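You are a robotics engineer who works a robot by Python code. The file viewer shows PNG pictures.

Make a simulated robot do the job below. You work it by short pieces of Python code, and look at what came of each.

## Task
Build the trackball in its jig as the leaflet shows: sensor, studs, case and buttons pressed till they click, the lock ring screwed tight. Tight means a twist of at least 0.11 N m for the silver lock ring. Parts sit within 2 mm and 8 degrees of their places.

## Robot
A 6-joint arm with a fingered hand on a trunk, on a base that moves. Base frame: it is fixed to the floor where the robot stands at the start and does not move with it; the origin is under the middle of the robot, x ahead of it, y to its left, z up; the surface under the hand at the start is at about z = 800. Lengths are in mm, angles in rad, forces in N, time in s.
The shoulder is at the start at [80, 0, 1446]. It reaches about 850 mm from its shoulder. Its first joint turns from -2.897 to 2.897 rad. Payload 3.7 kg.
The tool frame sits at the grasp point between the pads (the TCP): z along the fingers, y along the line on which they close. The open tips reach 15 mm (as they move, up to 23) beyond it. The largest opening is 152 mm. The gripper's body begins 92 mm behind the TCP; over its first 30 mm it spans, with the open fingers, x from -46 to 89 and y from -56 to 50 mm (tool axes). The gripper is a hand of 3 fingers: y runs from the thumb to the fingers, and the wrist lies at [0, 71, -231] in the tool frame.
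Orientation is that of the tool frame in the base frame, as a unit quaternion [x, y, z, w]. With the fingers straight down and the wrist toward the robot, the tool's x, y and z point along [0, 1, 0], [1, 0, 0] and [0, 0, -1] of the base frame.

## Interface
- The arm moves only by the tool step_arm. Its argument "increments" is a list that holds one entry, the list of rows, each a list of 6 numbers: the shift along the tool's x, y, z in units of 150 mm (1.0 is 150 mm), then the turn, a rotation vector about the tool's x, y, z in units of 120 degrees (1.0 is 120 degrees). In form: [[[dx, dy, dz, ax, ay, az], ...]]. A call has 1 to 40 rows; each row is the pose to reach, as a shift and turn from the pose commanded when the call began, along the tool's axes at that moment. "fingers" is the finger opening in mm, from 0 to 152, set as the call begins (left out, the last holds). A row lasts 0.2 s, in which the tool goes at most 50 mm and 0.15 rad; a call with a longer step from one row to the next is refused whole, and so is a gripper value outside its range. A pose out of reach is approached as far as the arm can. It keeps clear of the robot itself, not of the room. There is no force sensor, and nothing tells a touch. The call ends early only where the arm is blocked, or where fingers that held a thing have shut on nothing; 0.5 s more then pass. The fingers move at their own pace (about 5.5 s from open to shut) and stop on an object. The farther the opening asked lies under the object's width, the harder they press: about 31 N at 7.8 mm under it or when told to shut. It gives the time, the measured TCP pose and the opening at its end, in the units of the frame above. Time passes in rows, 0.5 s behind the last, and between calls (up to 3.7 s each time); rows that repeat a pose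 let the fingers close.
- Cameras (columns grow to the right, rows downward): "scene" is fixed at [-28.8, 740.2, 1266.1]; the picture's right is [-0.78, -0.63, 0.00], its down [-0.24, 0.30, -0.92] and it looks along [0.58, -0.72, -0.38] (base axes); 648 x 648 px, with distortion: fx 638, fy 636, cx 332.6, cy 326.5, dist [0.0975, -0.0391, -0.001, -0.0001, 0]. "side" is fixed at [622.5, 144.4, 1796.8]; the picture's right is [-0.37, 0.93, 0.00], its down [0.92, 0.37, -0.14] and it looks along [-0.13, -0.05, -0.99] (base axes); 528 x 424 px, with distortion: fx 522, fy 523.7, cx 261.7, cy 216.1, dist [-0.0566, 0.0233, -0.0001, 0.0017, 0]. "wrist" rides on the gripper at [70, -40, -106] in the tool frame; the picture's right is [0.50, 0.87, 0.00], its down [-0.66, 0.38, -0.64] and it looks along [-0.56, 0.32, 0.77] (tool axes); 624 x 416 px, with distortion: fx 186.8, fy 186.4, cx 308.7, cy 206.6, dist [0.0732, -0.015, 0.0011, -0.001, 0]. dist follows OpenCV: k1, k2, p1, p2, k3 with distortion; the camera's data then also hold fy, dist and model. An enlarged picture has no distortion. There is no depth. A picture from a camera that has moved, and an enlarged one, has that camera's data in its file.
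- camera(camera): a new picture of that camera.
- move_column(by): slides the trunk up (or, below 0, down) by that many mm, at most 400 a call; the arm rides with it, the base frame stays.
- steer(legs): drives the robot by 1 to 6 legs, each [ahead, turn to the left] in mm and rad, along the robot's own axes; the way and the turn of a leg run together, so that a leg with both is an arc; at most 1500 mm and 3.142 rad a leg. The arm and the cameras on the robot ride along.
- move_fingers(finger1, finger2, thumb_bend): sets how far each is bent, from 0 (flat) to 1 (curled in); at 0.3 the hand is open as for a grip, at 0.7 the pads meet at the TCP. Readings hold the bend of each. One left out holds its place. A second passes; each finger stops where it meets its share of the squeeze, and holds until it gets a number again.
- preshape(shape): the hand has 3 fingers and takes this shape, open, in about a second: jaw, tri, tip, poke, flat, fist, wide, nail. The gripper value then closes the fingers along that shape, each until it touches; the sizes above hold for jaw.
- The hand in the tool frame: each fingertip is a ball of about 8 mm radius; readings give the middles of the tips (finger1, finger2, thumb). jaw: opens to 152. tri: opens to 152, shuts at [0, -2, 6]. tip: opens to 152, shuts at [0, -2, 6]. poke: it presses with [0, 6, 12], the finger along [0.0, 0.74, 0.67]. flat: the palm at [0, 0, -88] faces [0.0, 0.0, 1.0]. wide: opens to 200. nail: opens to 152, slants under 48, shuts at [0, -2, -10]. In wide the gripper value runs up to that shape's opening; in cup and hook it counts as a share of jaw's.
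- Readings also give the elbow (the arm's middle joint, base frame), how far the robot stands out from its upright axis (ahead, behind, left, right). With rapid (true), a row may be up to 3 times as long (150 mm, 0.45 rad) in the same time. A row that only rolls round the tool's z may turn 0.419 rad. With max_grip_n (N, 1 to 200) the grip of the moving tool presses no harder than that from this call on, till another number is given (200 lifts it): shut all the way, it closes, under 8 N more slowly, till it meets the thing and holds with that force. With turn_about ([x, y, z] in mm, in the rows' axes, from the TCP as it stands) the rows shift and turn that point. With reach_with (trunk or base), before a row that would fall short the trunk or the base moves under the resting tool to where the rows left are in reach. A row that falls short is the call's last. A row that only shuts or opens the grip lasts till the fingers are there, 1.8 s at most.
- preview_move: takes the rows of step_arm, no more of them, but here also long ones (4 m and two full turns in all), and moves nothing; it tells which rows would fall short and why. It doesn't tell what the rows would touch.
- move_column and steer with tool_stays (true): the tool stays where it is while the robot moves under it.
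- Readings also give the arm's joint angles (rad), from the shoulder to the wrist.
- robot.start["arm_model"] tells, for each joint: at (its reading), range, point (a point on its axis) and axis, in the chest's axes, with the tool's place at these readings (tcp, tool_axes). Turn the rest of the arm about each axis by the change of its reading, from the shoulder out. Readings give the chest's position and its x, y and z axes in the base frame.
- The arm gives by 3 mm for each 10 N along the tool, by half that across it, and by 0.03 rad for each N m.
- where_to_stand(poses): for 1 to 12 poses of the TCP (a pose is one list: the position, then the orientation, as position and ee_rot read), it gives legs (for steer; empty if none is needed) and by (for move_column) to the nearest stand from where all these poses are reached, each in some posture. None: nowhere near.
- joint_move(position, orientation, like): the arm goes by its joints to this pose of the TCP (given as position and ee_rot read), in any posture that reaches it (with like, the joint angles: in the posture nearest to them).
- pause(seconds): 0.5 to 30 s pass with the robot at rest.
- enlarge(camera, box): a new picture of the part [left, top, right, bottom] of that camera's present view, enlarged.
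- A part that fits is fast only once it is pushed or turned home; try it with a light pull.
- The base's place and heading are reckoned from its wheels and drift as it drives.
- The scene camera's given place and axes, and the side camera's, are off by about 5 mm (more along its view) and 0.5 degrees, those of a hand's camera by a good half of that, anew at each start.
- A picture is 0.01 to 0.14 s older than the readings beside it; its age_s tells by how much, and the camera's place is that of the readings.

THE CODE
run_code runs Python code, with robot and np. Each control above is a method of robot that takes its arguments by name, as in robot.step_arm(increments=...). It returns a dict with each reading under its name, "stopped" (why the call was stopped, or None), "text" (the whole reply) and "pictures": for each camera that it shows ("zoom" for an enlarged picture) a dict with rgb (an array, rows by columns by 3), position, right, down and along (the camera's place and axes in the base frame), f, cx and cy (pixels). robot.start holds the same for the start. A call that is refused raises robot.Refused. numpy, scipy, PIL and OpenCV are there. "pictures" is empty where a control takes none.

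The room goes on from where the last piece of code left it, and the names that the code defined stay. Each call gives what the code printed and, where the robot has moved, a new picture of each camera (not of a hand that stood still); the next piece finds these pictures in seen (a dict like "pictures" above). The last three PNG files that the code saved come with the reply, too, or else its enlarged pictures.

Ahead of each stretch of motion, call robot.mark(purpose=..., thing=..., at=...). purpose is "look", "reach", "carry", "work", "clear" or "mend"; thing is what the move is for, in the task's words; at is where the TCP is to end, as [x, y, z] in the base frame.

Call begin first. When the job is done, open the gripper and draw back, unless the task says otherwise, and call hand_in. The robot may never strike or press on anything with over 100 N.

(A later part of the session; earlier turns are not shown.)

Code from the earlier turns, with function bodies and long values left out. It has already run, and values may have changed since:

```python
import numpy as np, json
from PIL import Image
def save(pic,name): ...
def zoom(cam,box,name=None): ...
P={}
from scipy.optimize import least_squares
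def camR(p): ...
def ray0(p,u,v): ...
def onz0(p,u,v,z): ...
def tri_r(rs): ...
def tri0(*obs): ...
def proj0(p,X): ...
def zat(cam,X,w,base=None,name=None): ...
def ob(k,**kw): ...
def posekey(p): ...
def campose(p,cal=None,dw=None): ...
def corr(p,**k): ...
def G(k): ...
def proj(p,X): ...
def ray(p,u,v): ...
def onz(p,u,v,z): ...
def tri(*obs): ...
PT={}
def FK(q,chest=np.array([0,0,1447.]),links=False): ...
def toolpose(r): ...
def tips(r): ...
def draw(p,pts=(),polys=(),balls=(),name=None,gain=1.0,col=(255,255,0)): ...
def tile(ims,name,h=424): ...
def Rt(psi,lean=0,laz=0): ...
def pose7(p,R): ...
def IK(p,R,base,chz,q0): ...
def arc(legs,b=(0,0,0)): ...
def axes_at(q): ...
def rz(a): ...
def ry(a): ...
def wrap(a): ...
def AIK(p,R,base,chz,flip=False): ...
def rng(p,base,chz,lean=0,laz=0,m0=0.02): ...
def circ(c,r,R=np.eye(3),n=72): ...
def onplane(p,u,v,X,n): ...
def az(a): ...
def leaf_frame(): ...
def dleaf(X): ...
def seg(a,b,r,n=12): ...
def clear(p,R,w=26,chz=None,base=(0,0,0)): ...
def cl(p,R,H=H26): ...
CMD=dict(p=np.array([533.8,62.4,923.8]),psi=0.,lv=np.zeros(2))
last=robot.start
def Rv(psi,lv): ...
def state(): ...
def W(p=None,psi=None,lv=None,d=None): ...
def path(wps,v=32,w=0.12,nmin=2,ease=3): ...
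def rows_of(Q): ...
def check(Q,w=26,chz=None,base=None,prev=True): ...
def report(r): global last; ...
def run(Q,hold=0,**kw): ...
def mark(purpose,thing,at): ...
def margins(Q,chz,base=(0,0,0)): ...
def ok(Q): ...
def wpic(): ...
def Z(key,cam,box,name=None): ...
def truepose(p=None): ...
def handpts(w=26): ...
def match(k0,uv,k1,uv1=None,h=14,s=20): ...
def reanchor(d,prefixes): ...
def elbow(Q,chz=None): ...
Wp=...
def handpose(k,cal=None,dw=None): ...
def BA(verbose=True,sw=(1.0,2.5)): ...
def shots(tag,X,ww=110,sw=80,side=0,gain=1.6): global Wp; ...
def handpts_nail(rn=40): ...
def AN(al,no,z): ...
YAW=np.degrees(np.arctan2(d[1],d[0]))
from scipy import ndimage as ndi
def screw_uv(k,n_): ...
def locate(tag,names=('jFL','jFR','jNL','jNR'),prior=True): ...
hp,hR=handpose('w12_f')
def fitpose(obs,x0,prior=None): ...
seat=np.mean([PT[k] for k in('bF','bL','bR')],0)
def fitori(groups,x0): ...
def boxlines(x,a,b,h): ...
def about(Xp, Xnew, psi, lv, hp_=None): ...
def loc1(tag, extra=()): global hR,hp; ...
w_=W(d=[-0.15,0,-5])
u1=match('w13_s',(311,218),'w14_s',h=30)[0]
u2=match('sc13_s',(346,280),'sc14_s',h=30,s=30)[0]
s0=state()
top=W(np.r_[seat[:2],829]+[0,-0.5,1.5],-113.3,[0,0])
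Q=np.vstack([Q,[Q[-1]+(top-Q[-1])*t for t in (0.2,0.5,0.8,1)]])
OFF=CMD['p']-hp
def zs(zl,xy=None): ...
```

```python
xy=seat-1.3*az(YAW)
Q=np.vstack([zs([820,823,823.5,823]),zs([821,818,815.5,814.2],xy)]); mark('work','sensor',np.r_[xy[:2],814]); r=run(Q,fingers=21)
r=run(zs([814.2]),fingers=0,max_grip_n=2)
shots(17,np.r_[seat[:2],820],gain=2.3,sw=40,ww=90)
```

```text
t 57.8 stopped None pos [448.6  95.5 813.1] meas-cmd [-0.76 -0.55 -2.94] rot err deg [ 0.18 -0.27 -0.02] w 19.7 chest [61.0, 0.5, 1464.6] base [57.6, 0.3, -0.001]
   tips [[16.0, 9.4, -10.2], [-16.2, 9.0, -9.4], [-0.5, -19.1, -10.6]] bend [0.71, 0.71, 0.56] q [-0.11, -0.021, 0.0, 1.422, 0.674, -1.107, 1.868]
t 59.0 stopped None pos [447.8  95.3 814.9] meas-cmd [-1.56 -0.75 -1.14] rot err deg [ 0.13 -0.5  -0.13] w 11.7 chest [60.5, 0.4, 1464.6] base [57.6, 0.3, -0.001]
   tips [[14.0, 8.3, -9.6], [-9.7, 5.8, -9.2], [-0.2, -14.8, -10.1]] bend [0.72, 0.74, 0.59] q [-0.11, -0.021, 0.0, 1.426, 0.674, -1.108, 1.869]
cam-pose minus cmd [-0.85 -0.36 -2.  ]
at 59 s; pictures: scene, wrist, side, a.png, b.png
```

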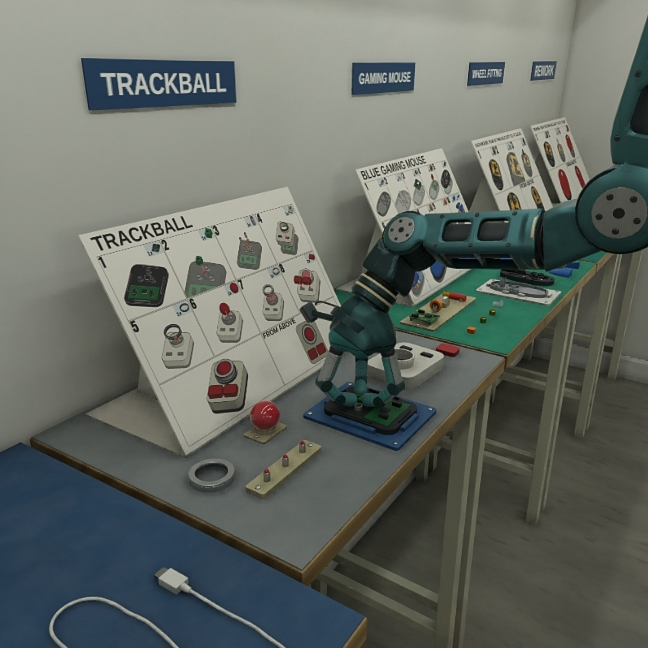

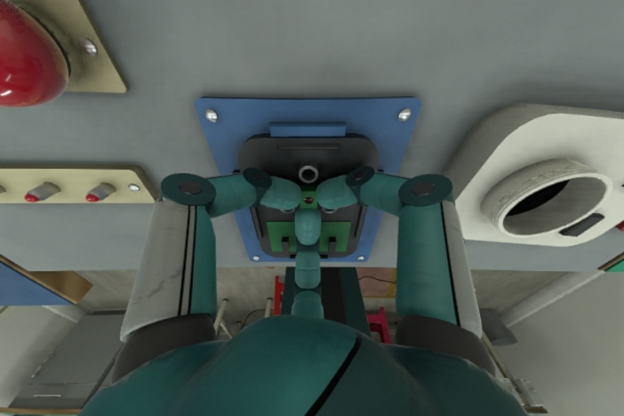

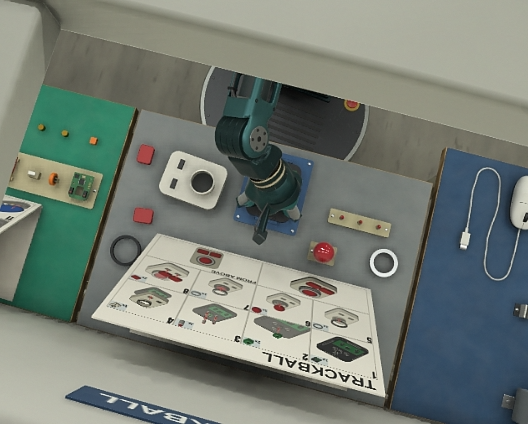

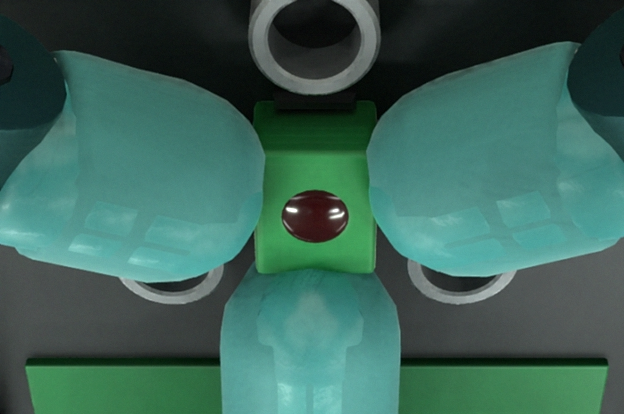

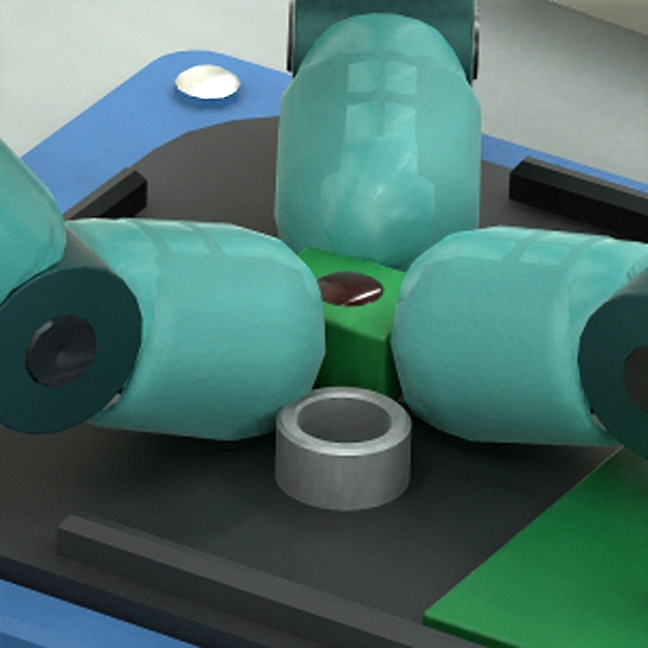

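```python
r=run(zs([815,815.9,816.7]))
shots(18,np.r_[seat[:2],820],gain=2.3,sw=40,ww=90)
print('lens',match('sc17_s',(350,289),'sc18_s',h=22,s=35)[0]-(350,289),'boss',match('sc17_s',(343,440),'sc18_s',h=55,s=35)[0]-(343,440))
```

```text
t 59.9 stopped None pos [447.7  95.1 815.4] meas-cmd [-1.66 -0.95 -3.14] rot err deg [ 0.04 -0.36 -0.13] w 11.1 chest [60.8, 0.7, 1464.6] base [57.6, 0.3, -0.001]
   tips [[14.7, 7.6, -8.9], [-9.7, 5.8, -9.2], [-0.2, -14.8, -10.1]] bend [0.72, 0.74, 0.59] q [-0.108, -0.023, 0.0, 1.431, 0.672, -1.114, 1.871]
cam-pose minus cmd [ 0.19 -0.89 -3.45]
lens [ 1.13 -6.2 ] boss [ 2.03 -7.  ]
at 60 s; pictures: scene, wrist, side, a.png, b.png
```

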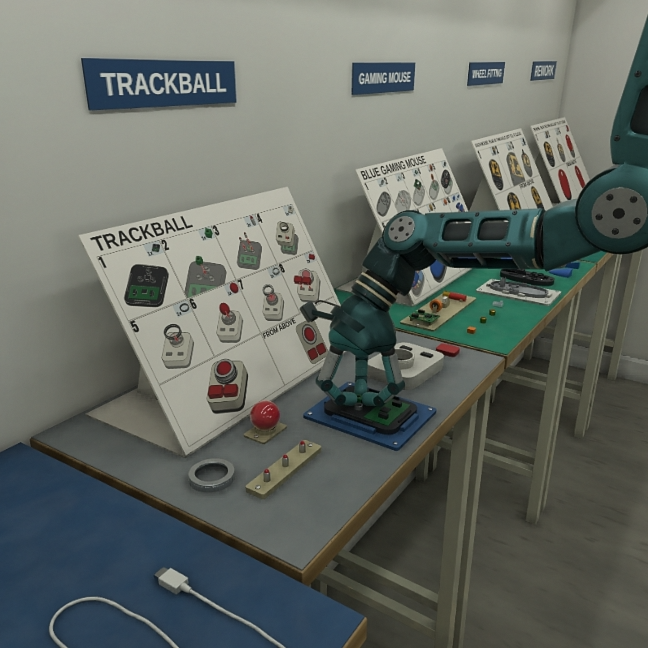

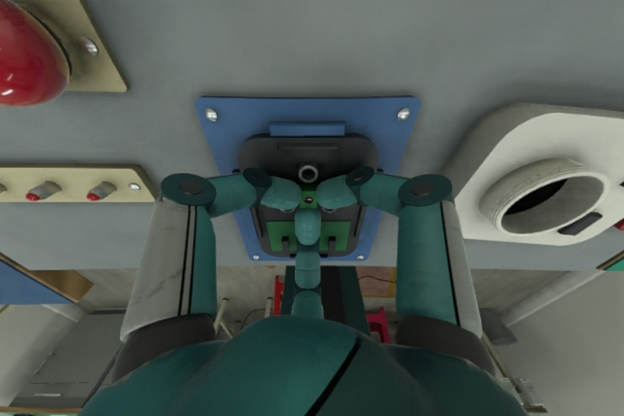

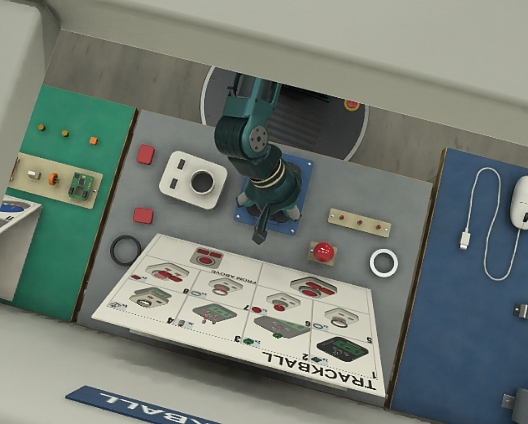

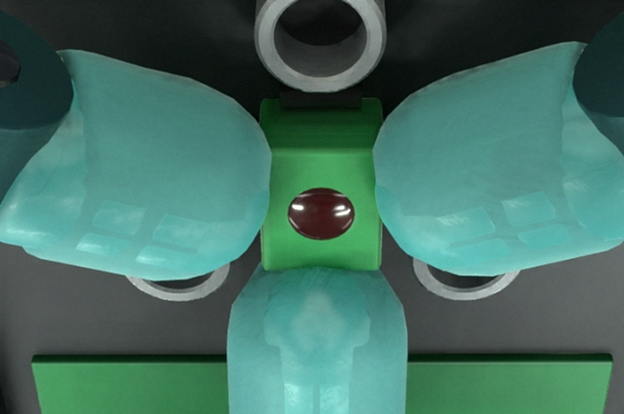

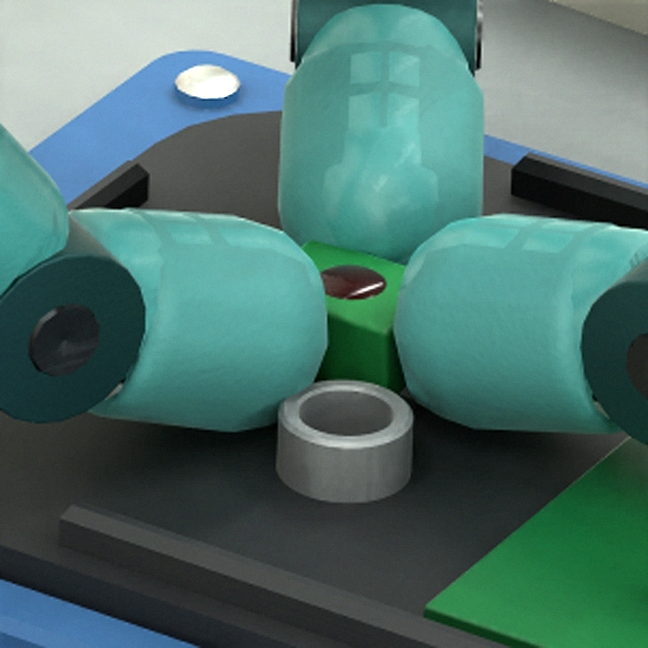

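```python
BA(False); print({k:PT[k] for k in('s1','s2','s3','r1','r2','bF','bL','bR')})
s=PT['s1']; v=az(132)
print('rack top',onplane('sc_st6',449,247,s+3.6*v,v),'cyl top',onplane('sc_st6',426,188,s,v),'dia',np.linalg.norm(onplane('sc_st6',426,210,s,v)-onplane('sc_st6',472,210,s,v)))
ZG=808.4
mark('clear','sensor',np.r_[seat[:2],835]); r=run(zs([815.2,814.8,816.5]),fingers=19,max_grip_n=20)
g=np.r_[s[:2],ZG]; mark('reach','stud',g)
Q=path([W(d=[0,1,16]),W(np.r_[(seat[:2]+s[:2])/2,846]),W(g+OFF+[0,-1.5,22]),W(g+OFF)],v=20,ease=4); assert ok(Q); print(Q[:,:3])
```

```text
{'s1': array([434.08, 233.73, 820.72]), 's2': array([429.83, 269.45, 820.71]), 's3': array([425.51, 304.98, 820.73]), 'r1': array([436.24, 216.92, 809.39]), 'r2': array([423.62, 321.83, 809.41]), 'bF': array([467.98,  98.19, 820.18]), 'bL': array([440.2 , 110.06, 820.17]), 'bR': array([443.78,  80.  , 820.17])}
rack top [431.7  236.44 808.54] cyl top [437.08 236.44 818.39] dia 8.0777428633845
t 60.9 stopped None pos [449.4  95.6 815.9] meas-cmd [ 0.04 -0.45 -2.44] rot err deg [ 0.04 -0.36 -0.02] w 17.6 chest [60.8, 0.6, 1464.6] base [57.6, 0.3, -0.001]
   tips [[16.0, 8.7, -9.0], [-13.6, 8.2, -10.2], [0.5, -17.8, -10.7]] bend [0.7, 0.72, 0.57] q [-0.108, -0.021, 0.0, 1.433, 0.67, -1.115, 1.874]
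[[449.36  96.13 823.3 ]
 [449.36  96.86 833.17]
 [448.25 109.14 839.82]
 [446.33 128.56 843.24]
 [444.32 148.16 845.27]
 [442.17 167.84 845.97]
 [439.71 187.45 844.56]
 [437.13 206.88 841.67]
 [434.58 225.85 836.63]
 [433.86 232.73 825.09]
 [433.86 233.23 815.2 ]
 [433.86 233.29 810.24]]
at 61 s; pictures: scene, wrist, side
```

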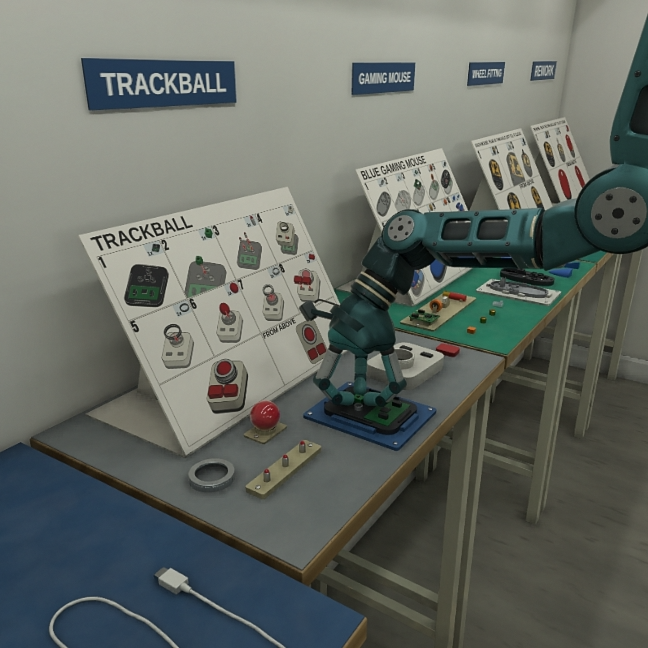

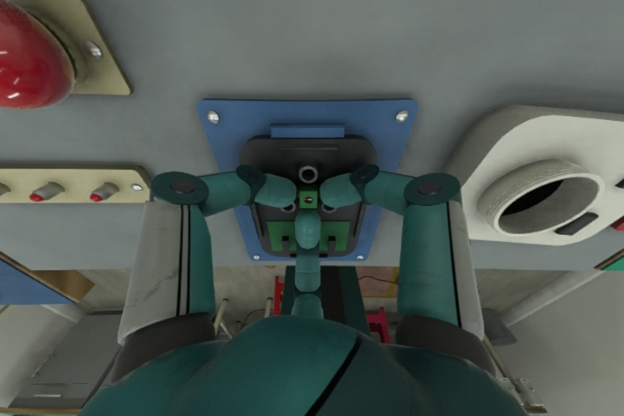

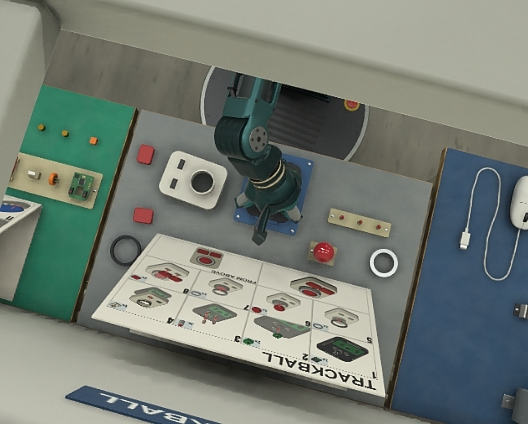

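```python
Q=path([W(d=[0,1,16]),W(np.r_[(seat[:2]+s[:2])/2,844]),W(g+OFF+[0,-1,22]),W(g+OFF)],v=26,ease=8); assert ok(Q)
r=run(Q); shots(19,s,gain=1.8,sw=50,ww=130)
Z('sc19_seat','scene',[335,383,380,418]); Z('si19_seat','side',[255,184,291,213]); tile([draw('sc19_seat',gain=2),draw('si19_seat',gain=1.5)],'c.png')
```

```text
t 63.9 stopped None pos [431.6 232.5 807.4] meas-cmd [-2.26 -0.79 -2.84] rot err deg [ 0.11 -0.02 -0.02] w 18.5 chest [60.8, 0.6, 1464.6] base [57.6, 0.3, -0.001]
   tips [[16.0, 8.7, -9.0], [-14.9, 8.9, -9.5], [0.5, -17.8, -10.7]] bend [0.71, 0.71, 0.57] q [-0.564, 0.087, 0.0, 1.271, 0.52, -0.82, 2.288]
cam-pose minus cmd [-0.18  0.36 -0.89]
at 64 s; pictures: scene, wrist, side, a.png, b.png, c.png
```

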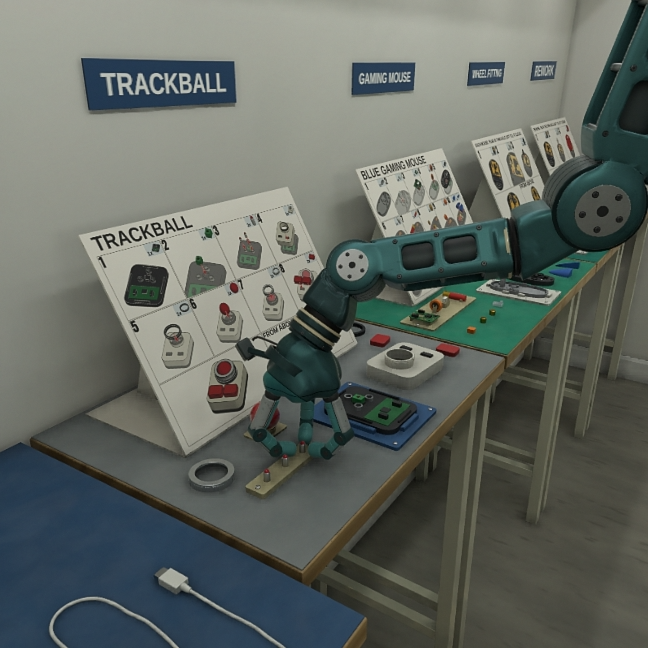

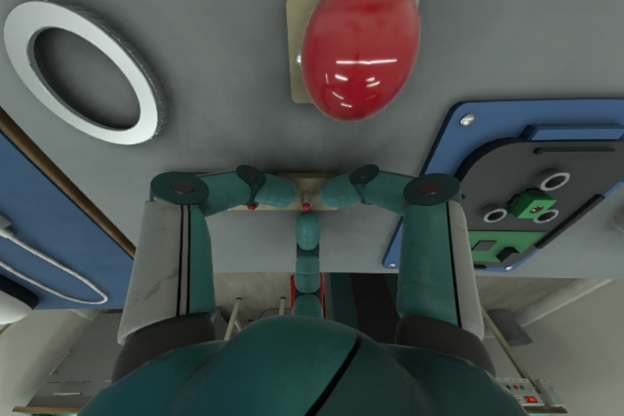

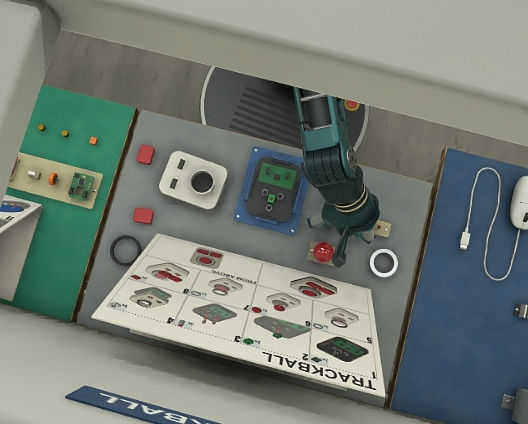

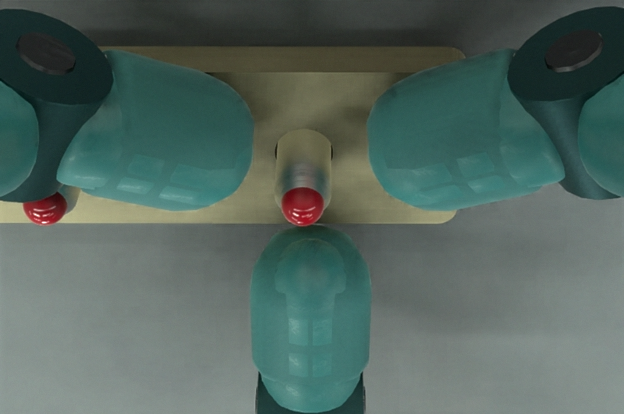

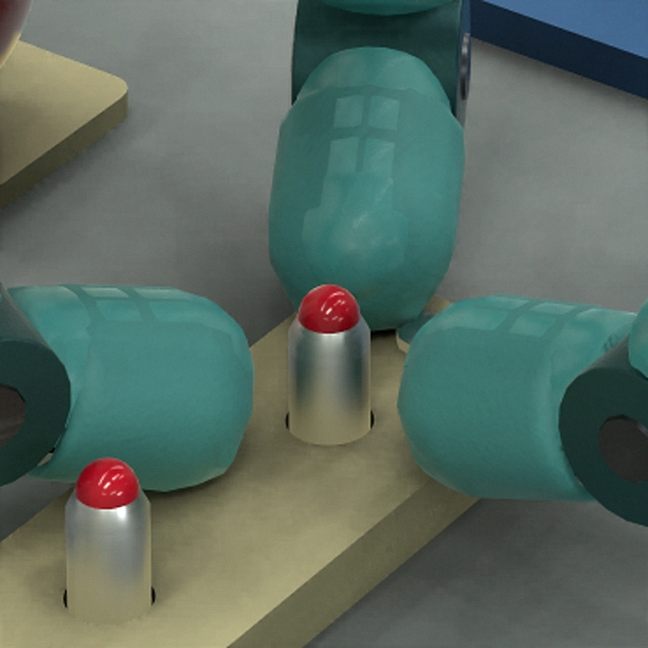

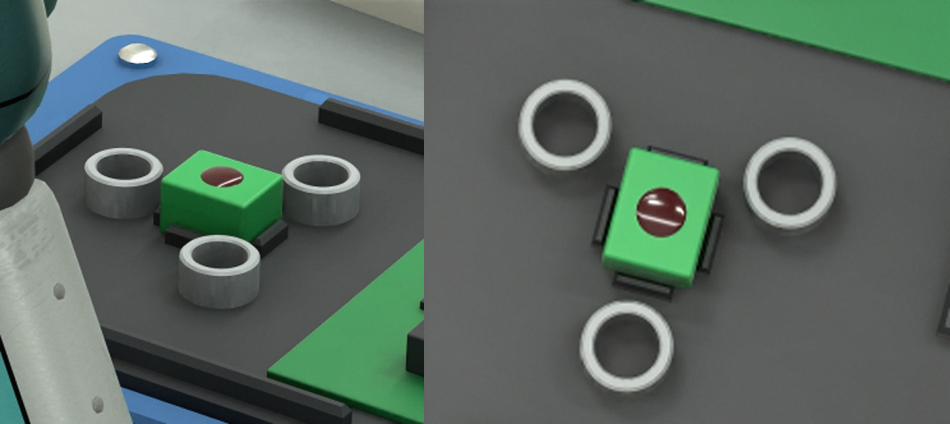

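```python
loc1(19,[('w19_s','s1',303,204,1.5),('w19_s','s2',46,203,2)]); print('stud - hand',PT['s1']-hp,'tips centre',(np.mean(last['fingertips'],0))@hR.T)
for nm,uv in (('bR',(145,122)),('bL',(370,181)),('bF',(207,343))):
    u,sc=match('si1_seat',uv,'si19_seat',h=40); print(nm,onz('si19_seat',*u,820.2)-onz('si1_seat',*uv,820.2))
Image.new('RGB',(8,8)).save('a.png')
```

```text
[('jFL', array([-1.1,  6.6]), np.float64(1.34)), ('jNL', array([-1.3,  7.5]), np.float64(1.46))]
hand [433.92 233.09 808.34] cmd-hand [-0.07  0.2   1.9 ] rot [ 0.18 -0.09 -0.03]
stud - hand [ 0.15  0.65 12.38] tips centre [ 0.5  -0.18  9.73]
bR [ 0.44 -0.39  0.  ]
bL [ 0.43 -0.37  0.  ]
bF [ 0.48 -0.36  0.  ]
at 64 s; pictures: a.png
```

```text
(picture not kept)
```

```python
DB=np.array([0.45,-0.37,0]); OFF=CMD['p']-hp
r=run(zs([807.8,807.4,807.4,807.4,807.4],PT['s1']+[-0.2,0,0]),fingers=0,max_grip_n=4)
shots(20,s,gain=1.8,sw=40,ww=90)
```

```text
t 65.7 stopped None pos [433.2 233.6 806.9] meas-cmd [-0.61 -0.34 -2.4 ] rot err deg [ 0.2  -0.16 -0.02] w 5.0 chest [60.8, 0.5, 1464.6] base [57.6, 0.3, -0.001]
   tips [[8.5, 5.3, -10.2], [-9.0, 5.0, -10.8], [0.2, -11.2, -9.7]] bend [0.74, 0.74, 0.61] q [-0.565, 0.089, 0.0, 1.267, 0.52, -0.817, 2.29]
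cam-pose minus cmd [ 0.   -0.7  -0.84]
at 66 s; pictures: scene, wrist, side, a.png, b.png
```

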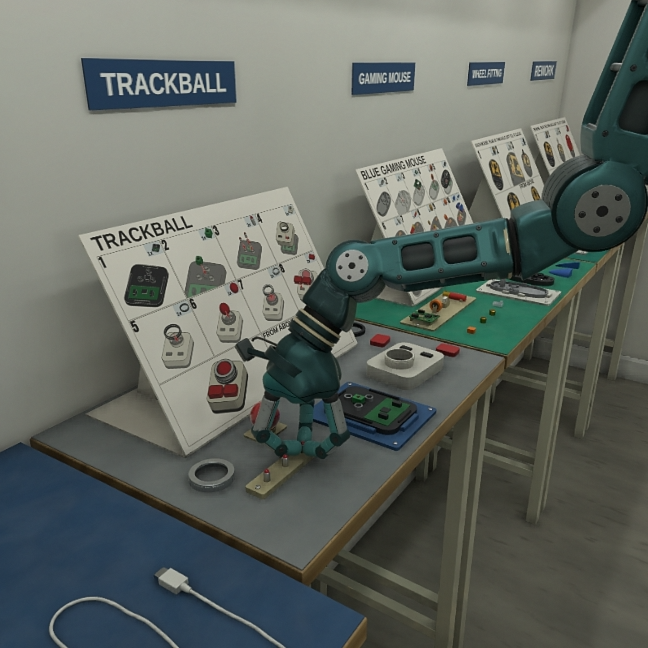

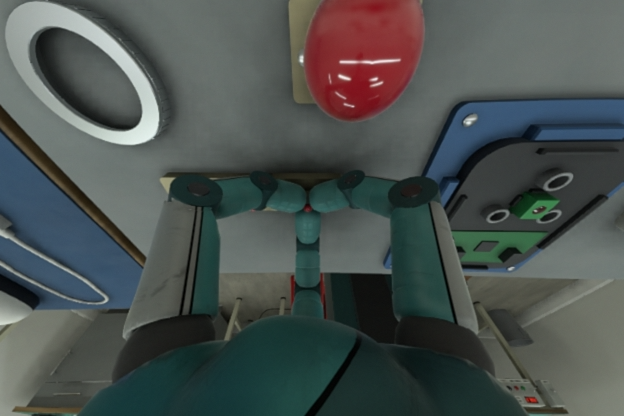

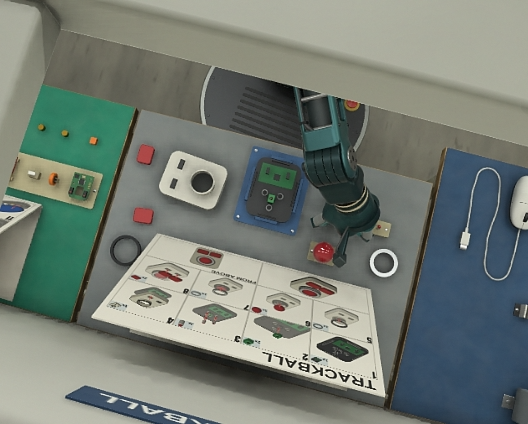

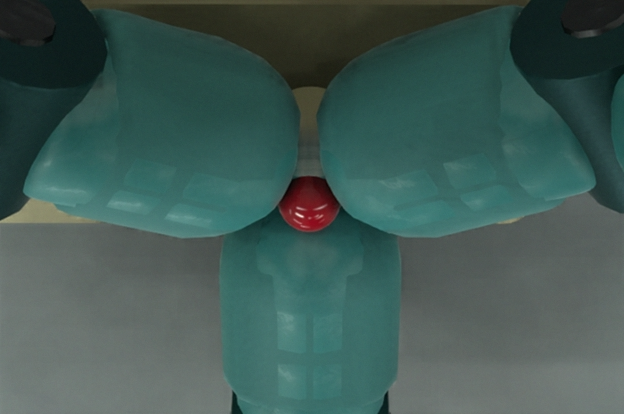

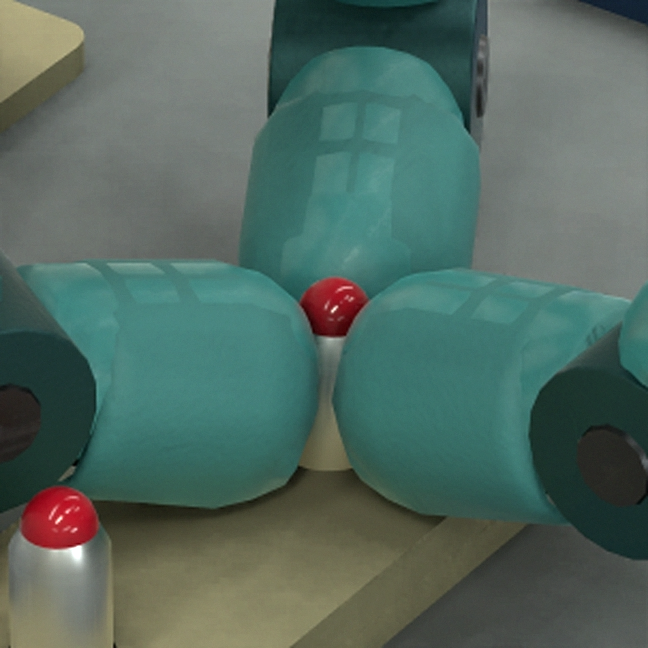

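```python
def carry_stud(b,zh=830.5,zt=846):
    g=np.r_[(PT[b]+DB)[:2],zh]; mark('carry','stud',g); s0=state()
    Q=path([W(d=[0,0,9]),W(d=[0,-0.5,22]),W(np.r_[(g[:2]+s0[:2])/2,zt+OFF[2]]),W(g+OFF+[0,3,zt-zh-5]),W(g+OFF)],v=24,ease=8); assert ok(Q); return run(Q)
r=carry_stud('bR'); shots(21,PT['bR']+[0,0,9],gain=1.9,sw=36,ww=90); loc1(21)
```

```text
t 69.2 stopped None pos [442.5  78.1 829.4] meas-cmd [-1.66 -1.74 -3.  ] rot err deg [ 0.2  -0.16 -0.02] w 5.0 chest [60.8, 0.5, 1464.6] base [57.6, 0.3, -0.001]
   tips [[8.5, 5.3, -10.2], [-9.0, 5.0, -10.8], [0.2, -11.2, -9.7]] bend [0.74, 0.74, 0.61] q [-0.051, -0.051, 0.0, 1.517, 0.67, -1.199, 1.864]
cam-pose minus cmd [-0.33 -0.   -2.48]
[('jFL', array([ 0.4, -5.7]), np.float64(1.36)), ('jFR', array([ 1.6, -4.9]), np.float64(1.35)), ('jNL', array([ 0.2, -3.4]), np.float64(1.45)), ('jNR', array([ 0.5, -2.1]), np.float64(1.4))]
hand [443.43  79.84 830.13] cmd-hand [ 0.74 -0.    2.27] rot [ 0.17 -0.08 -0.1 ]
at 69 s; pictures: scene, wrist, side, a.png, b.png
```

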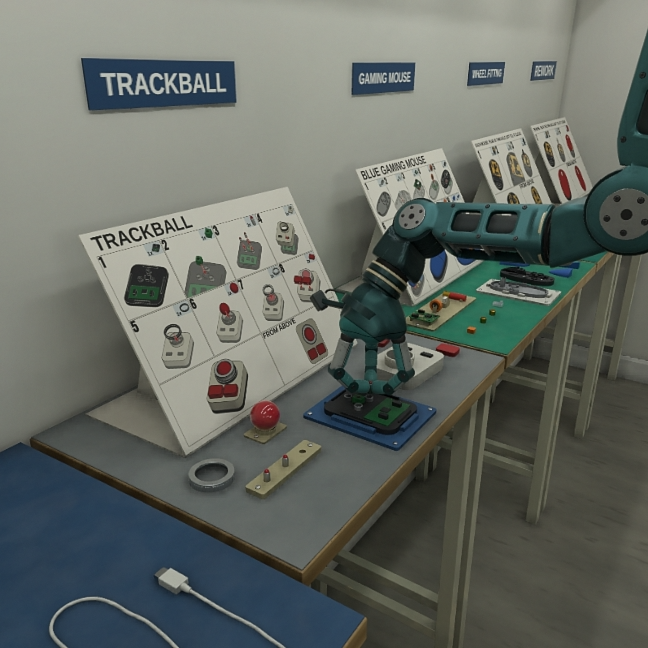

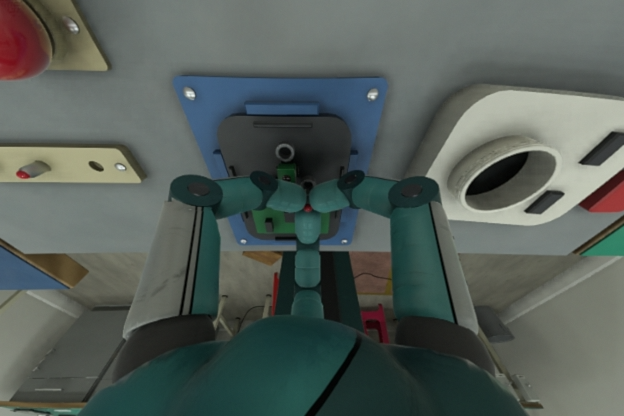

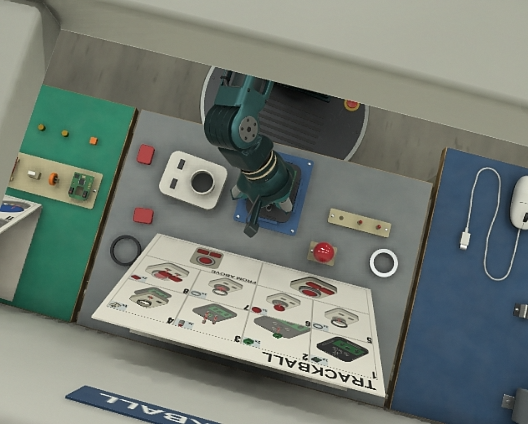

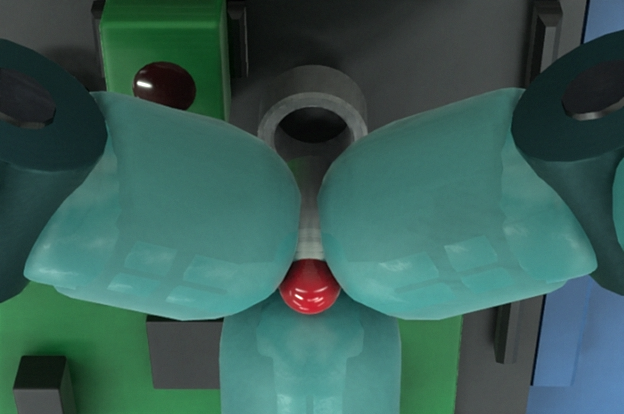

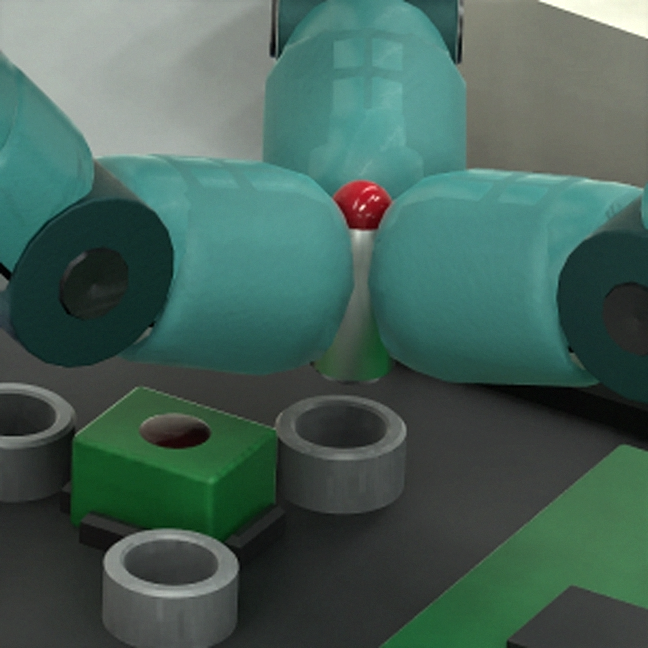

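```python
tip=tri(('w21_s',310,283),('sc21_s',362,210)); print(tip); tip=tip[0]
print('boss scene',onz('sc21_s',341,426,820.17),'model',PT['bR']+DB, 'wrist',onz('w21_s',313,92,820.17)-5.7*az(YAW))
foot=onplane('sc21_s',352,362,tip,az(126)); print(foot, tip-foot)
pl=[circ(np.r_[tip[:2],foot[2]],3.9),circ(PT['bR']+DB,5.7),circ(PT['bR']+DB,4.2)]
P['w21_z']=zat('wrist',foot,50,Wp)
draw('w21_z',polys=pl,name='a.png',gain=2.4); draw('sc21_s',polys=pl,name='b.png',gain=2);
```

```text
(array([442.95,  79.46, 842.78]), array([0.05, 0.05]))
boss scene [444.22  79.56 820.17] model [444.23  79.63 820.17] wrist [444.65  79.57 820.17]
[443.21  79.65 827.2 ] [-0.26 -0.19 15.58]
at 69 s; pictures: a.png, b.png
```

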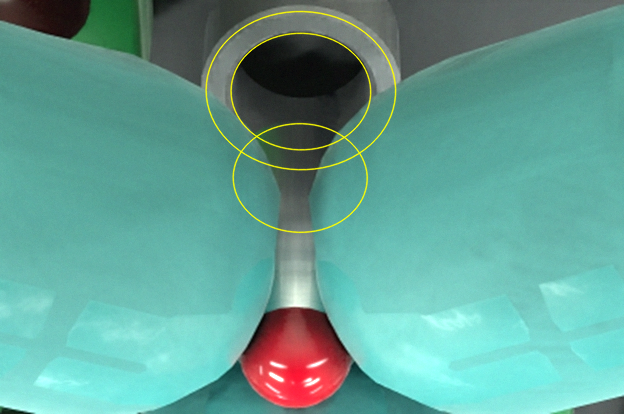

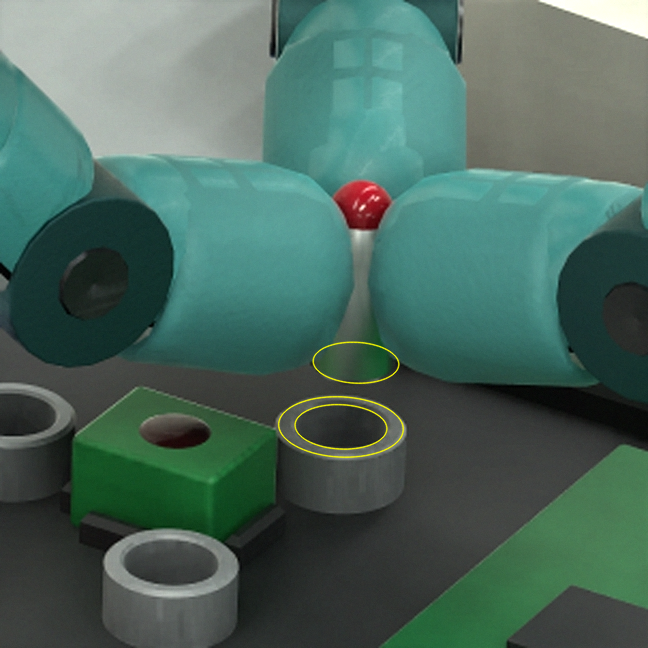

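```python
OFF=CMD['p']-hp; xy=hp+(PT['bR']+DB-[443.2,79.5,0])
mark('carry','stud',np.r_[xy[:2],822]); r=run(zs([828.5,826.5,824.8,823.6,822.7,822.0],xy))
shots(22,PT['bR']+[0,0,9],gain=1.9,sw=36,ww=90); loc1(22)
def redtip(k,X):
    p=P[k]; im=p['rgb'].astype(float); u,v=proj(p,X)[0]; o,_=campose(p); rad=2.7*p['f']/np.linalg.norm(X-o)
    red=(im[...,0]-im[...,1])/(im[...,0]+im[...,1]+10); m=ndi.binary_fill_holes(ndi.binary_closing(red>0.18,iterations=2)); lab,nl=ndi.label(m)
    cs=[(np.hypot(*(np.array(ndi.center_of_mass(lab==i))-[v,u])),i) for i in range(1,nl+1) if (lab==i).sum()>0.8*rad*rad]
    m=lab==min(cs)[1]; ys,xs=np.nonzero(m&~ndi.binary_erosion(m)); cy,cx=ndi.center_of_mass(m)
    sel=(ys>cy+0.45*rad) if p['cam']=='wrist' else (ys<cy-0.3*rad)
    s=least_squares(lambda c:np.hypot(xs[sel]-c[0],ys[sel]-c[1])-rad,[cx,cy],loss='soft_l1',f_scale=0.7); return s.x
def tip3(tag,X): return tri((f'w{tag}_s',*redtip(f'w{tag}_s',X)),(f'sc{tag}_s',*redtip(f'sc{tag}_s',X)))
print(tip3(21,tip),tip3(22,hp+[0,0,12.6]),PT['bR']+DB)
```

```text
t 70.8 stopped None pos [443.4  79.1 823.4] meas-cmd [-1.8  -0.87 -0.87] rot err deg [ 0.2  -0.16 -0.02] w 5.4 chest [60.7, 0.5, 1464.6] base [57.6, 0.3, -0.001]
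   tips [[8.5, 5.3, -10.2], [-9.0, 5.0, -10.8], [0.4, -9.7, -11.5]] bend [0.74, 0.74, 0.92] q [-0.049, -0.04, 0.0, 1.48, 0.677, -1.178, 1.843]
cam-pose minus cmd [-0.47 -0.86 -0.29]
[('jFL', array([0.4, 5.2]), np.float64(1.36)), ('jFR', array([5.3, 5.4]), np.float64(1.35)), ('jNL', array([0.6, 5.9]), np.float64(1.46)), ('jNR', array([2.4, 5.3]), np.float64(1.4))]
hand [444.97  79.47 823.12] cmd-hand [0.23 0.5  1.15] rot [ 0.29 -0.11 -0.14]
(array([442.85,  79.57, 842.9 ]), array([0.06, 0.06])) (array([444.37,  78.83, 836.47]), array([0.08, 0.08])) [444.23  79.63 820.17]
at 71 s; pictures: scene, wrist, side, a.png, b.png
```

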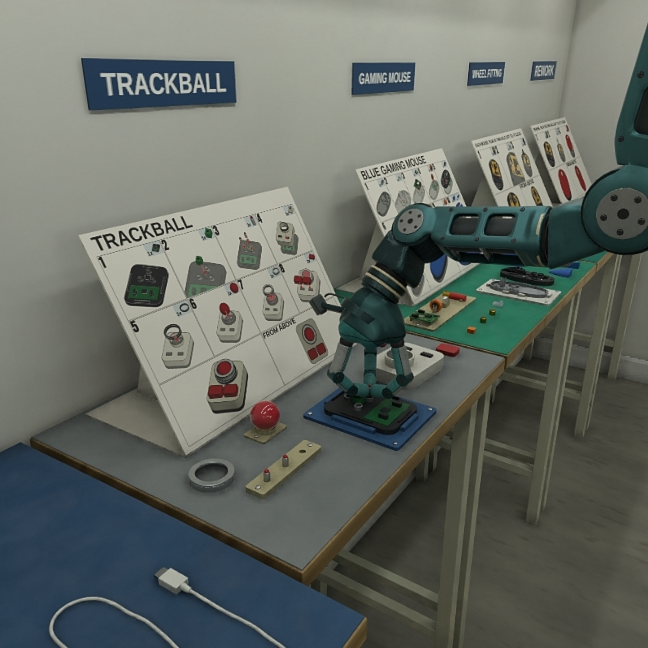

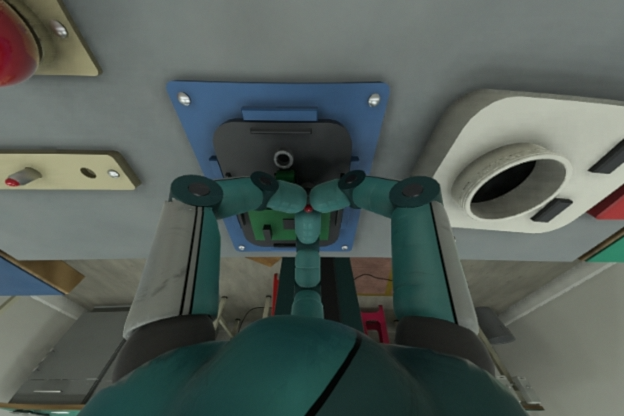

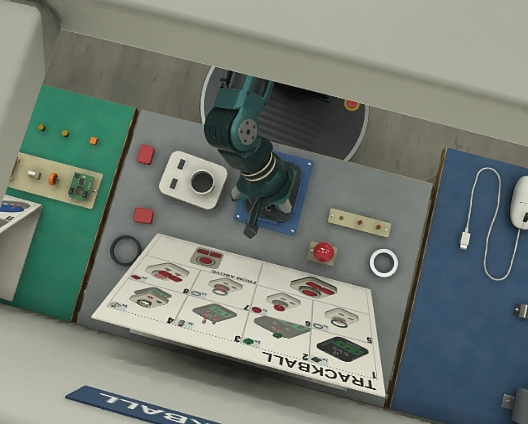

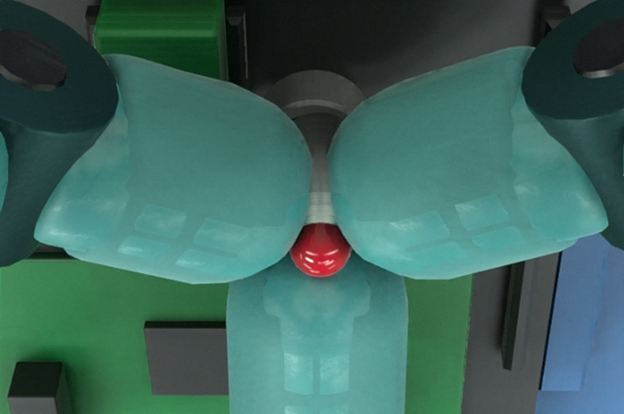

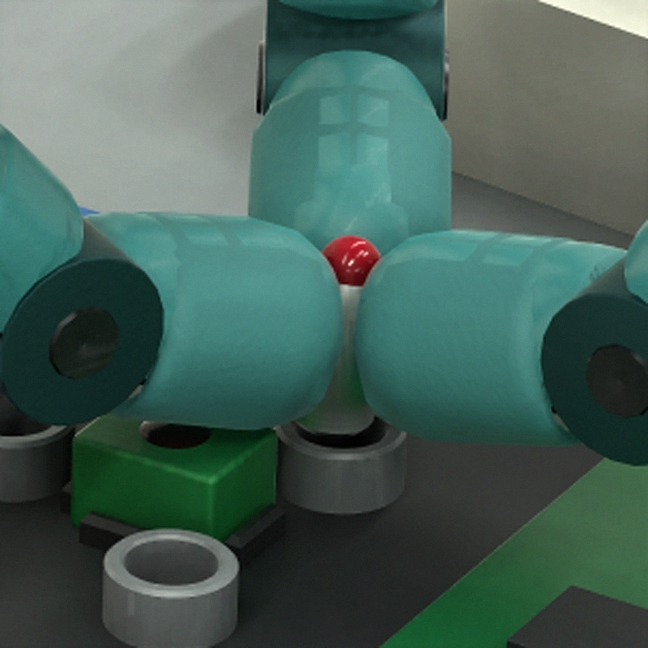

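```python
print([(ps,round(AIK(hp,Rt(ps),(59,0,0),1464.6)[1],2)) for ps in (-70,-60,-50,-43,-35)])
tip22=tip3(22,hp+[0,0,12.6])[0]; print('tip in hand 22',(tip22-hp)@hR); a21,b21=handpose('w21_f'); print('21',(tip-a21)@b21,(foot-a21)@b21)
Q=path([W(d=[-0.3,0.2,2.2],psi=-111),W(d=[-0.4,0.2,3.5],psi=-44)],v=2,w=0.13,ease=2); assert ok(Q)
mark('carry','stud',np.r_[xy[:2],820]); r=run(Q)
shots(23,PT['bR']+[0,0,9],gain=1.9,sw=36,ww=90); loc1(23)
```

```text
[(-70, np.float64(0.37)), (-60, np.float64(0.28)), (-50, np.float64(0.21)), (-43, np.float64(0.16)), (-35, np.float64(0.12))]
tip in hand 22 [ -0.3    0.75 -13.35]
21 [ -0.28   0.5  -12.65] [-0.12  0.27  2.93]
t 73.7 stopped None pos [442.7  79.9 825.8] meas-cmd [-2.1  -0.27 -1.97] rot err deg [ 0.3  -0.12  0.05] w 5.4 chest [60.8, 0.5, 1464.6] base [57.6, 0.3, -0.001]
   tips [[8.5, 5.3, -10.2], [-9.0, 5.0, -10.8], [-0.4, -10.8, -10.3]] bend [0.74, 0.74, 0.91] q [-0.082, 0.204, 0.0, 1.185, 0.532, -1.852, 0.876]
cam-pose minus cmd [-0.38  0.57 -1.66]
[('jFL', array([13.5, -8.3]), np.float64(1.35)), ('jNL', array([ 7.1, -3.9]), np.float64(1.33)), ('jNR', array([ 4.6, -1.5]), np.float64(1.42))]
hand [443.43  80.53 826.03] cmd-hand [ 1.37 -0.36  1.74] rot [ 0.34 -0.09 -0.02]
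at 74 s; pictures: scene, wrist, side, a.png, b.png
```

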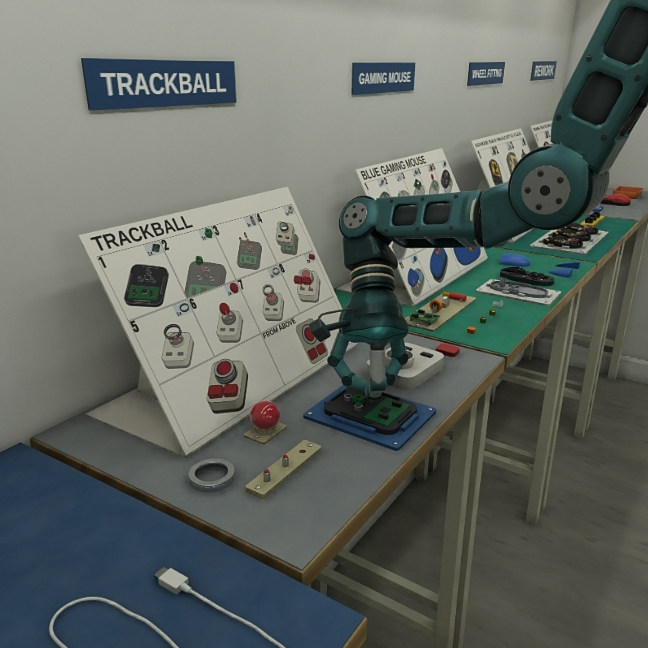

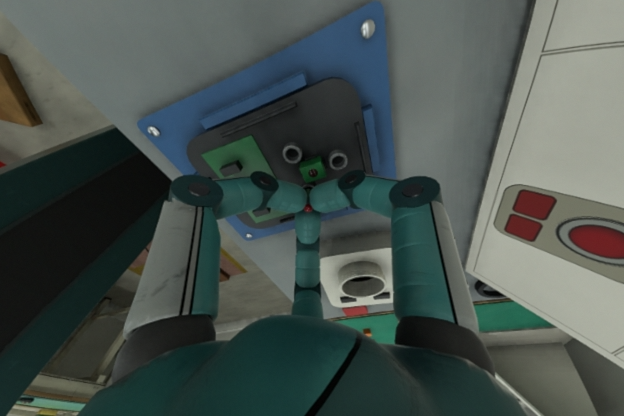

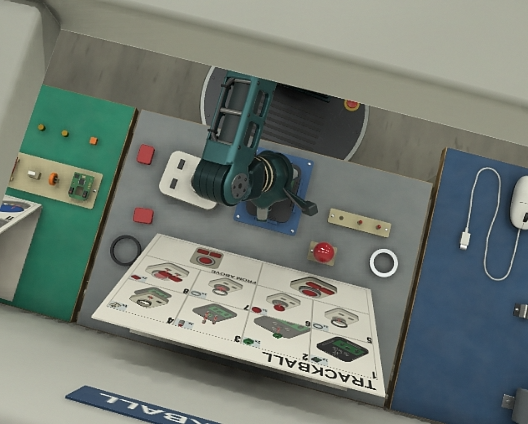

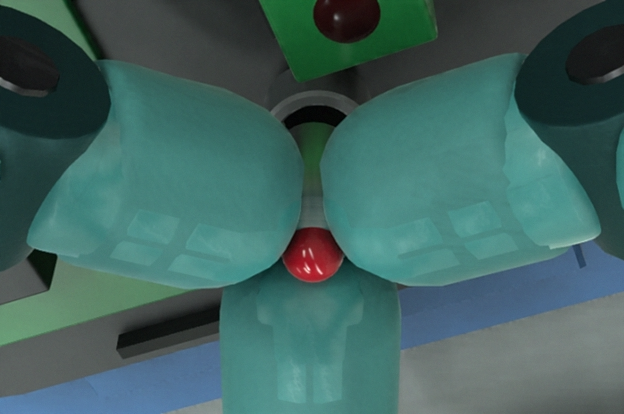

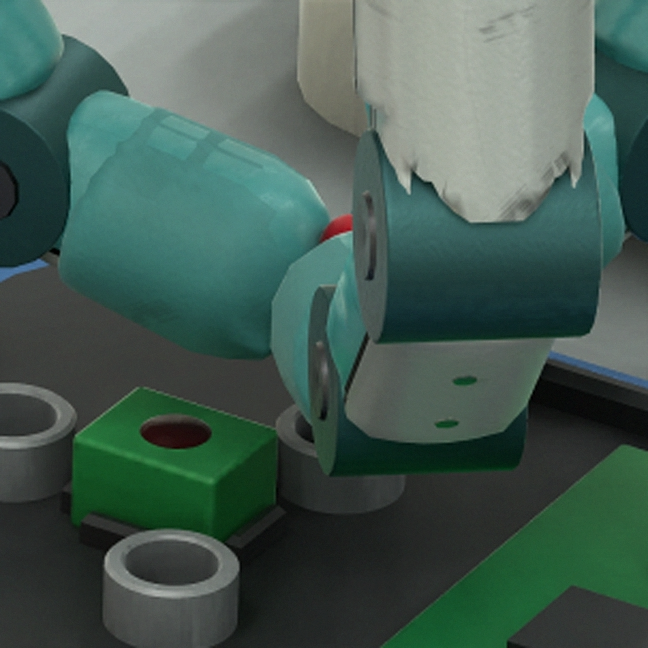

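```python
tip=tri(('w23_s',*redtip('w23_s',hp+[0,0,13])),('sc23_s',352,244)); print(tip); tip=tip[0]; print('in hand',(tip-hp)@hR)
P['w23_z']=zat('wrist',tip-[0,0,12],50,Wp)
pl=[circ(np.r_[tip[:2],tip[2]-15.6],3.9),circ(PT['bR']+DB,5.7),circ(PT['bR']+DB,4.2)]
draw('w23_z',polys=pl,name='a.png',gain=2.4); draw('w23_z',name='b.png',gain=2.4)
print('foot',onz('w23_s',314,121,tip[2]-15.6)-3.9*az(76),'boss',PT['bR']+DB)
```

```text
(array([443.71,  79.69, 839.16]), array([0., 0.]))
in hand [ -0.34   0.75 -13.14]
foot [443.98  80.41 823.56] boss [444.23  79.63 820.17]
at 74 s; pictures: a.png, b.png
```

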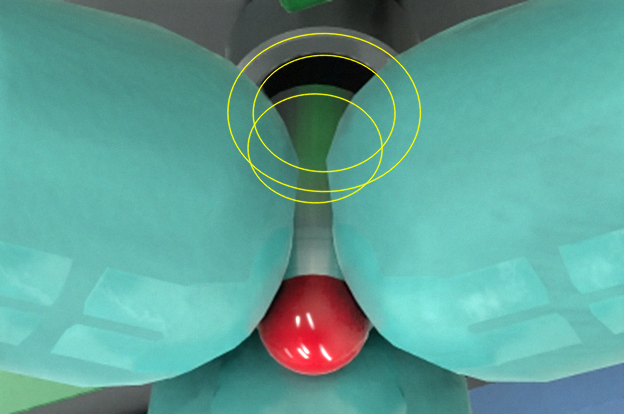

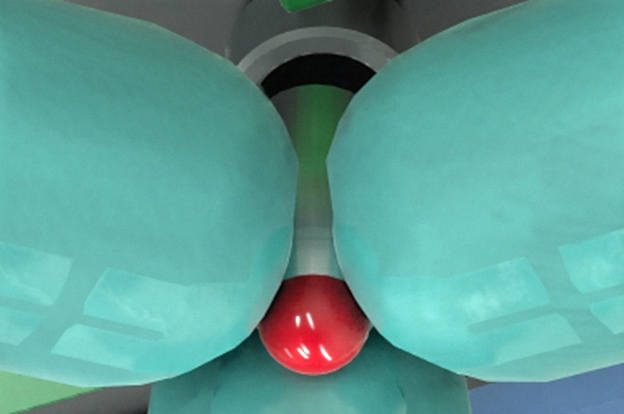

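```python
OFF=CMD['p']-hp; xy=hp+[0.4,-0.45,0]
r=run(zs([825.2,824,823,822,821,820.2],xy))
shots(24,PT['bR']+[0,0,9],gain=1.9,sw=36,ww=90); loc1(24)
print(onz('w24_s',*redtip('w24_s',hp+[0,0,13]),hp[2]+13.14))
```

```text
t 75.4 stopped None pos [445.   80.1 819. ] meas-cmd [-0.2   0.38 -2.94] rot err deg [ 0.35 -0.23 -0.35] w 5.4 chest [60.8, 0.4, 1464.6] base [57.6, 0.3, -0.001]
   tips [[8.5, 5.3, -10.2], [-9.0, 5.0, -10.8], [-0.3, -9.8, -10.9]] bend [0.74, 0.74, 0.92] q [-0.082, 0.215, 0.0, 1.148, 0.529, -1.827, 0.866]
cam-pose minus cmd [-1.05  0.26 -1.62]
[('jFL', array([ 0.2, 17.3]), np.float64(1.3)), ('jNL', array([4.8, 8.2]), np.float64(1.3)), ('jNR', array([-0.3,  4.6]), np.float64(1.4))]
hand [444.38  80.86 820.09] cmd-hand [ 0.82 -1.13  1.85] rot [ 0.31 -0.1  -0.2 ]
[444.75  80.08 833.23]
at 75 s; pictures: scene, wrist, side, a.png, b.png
```

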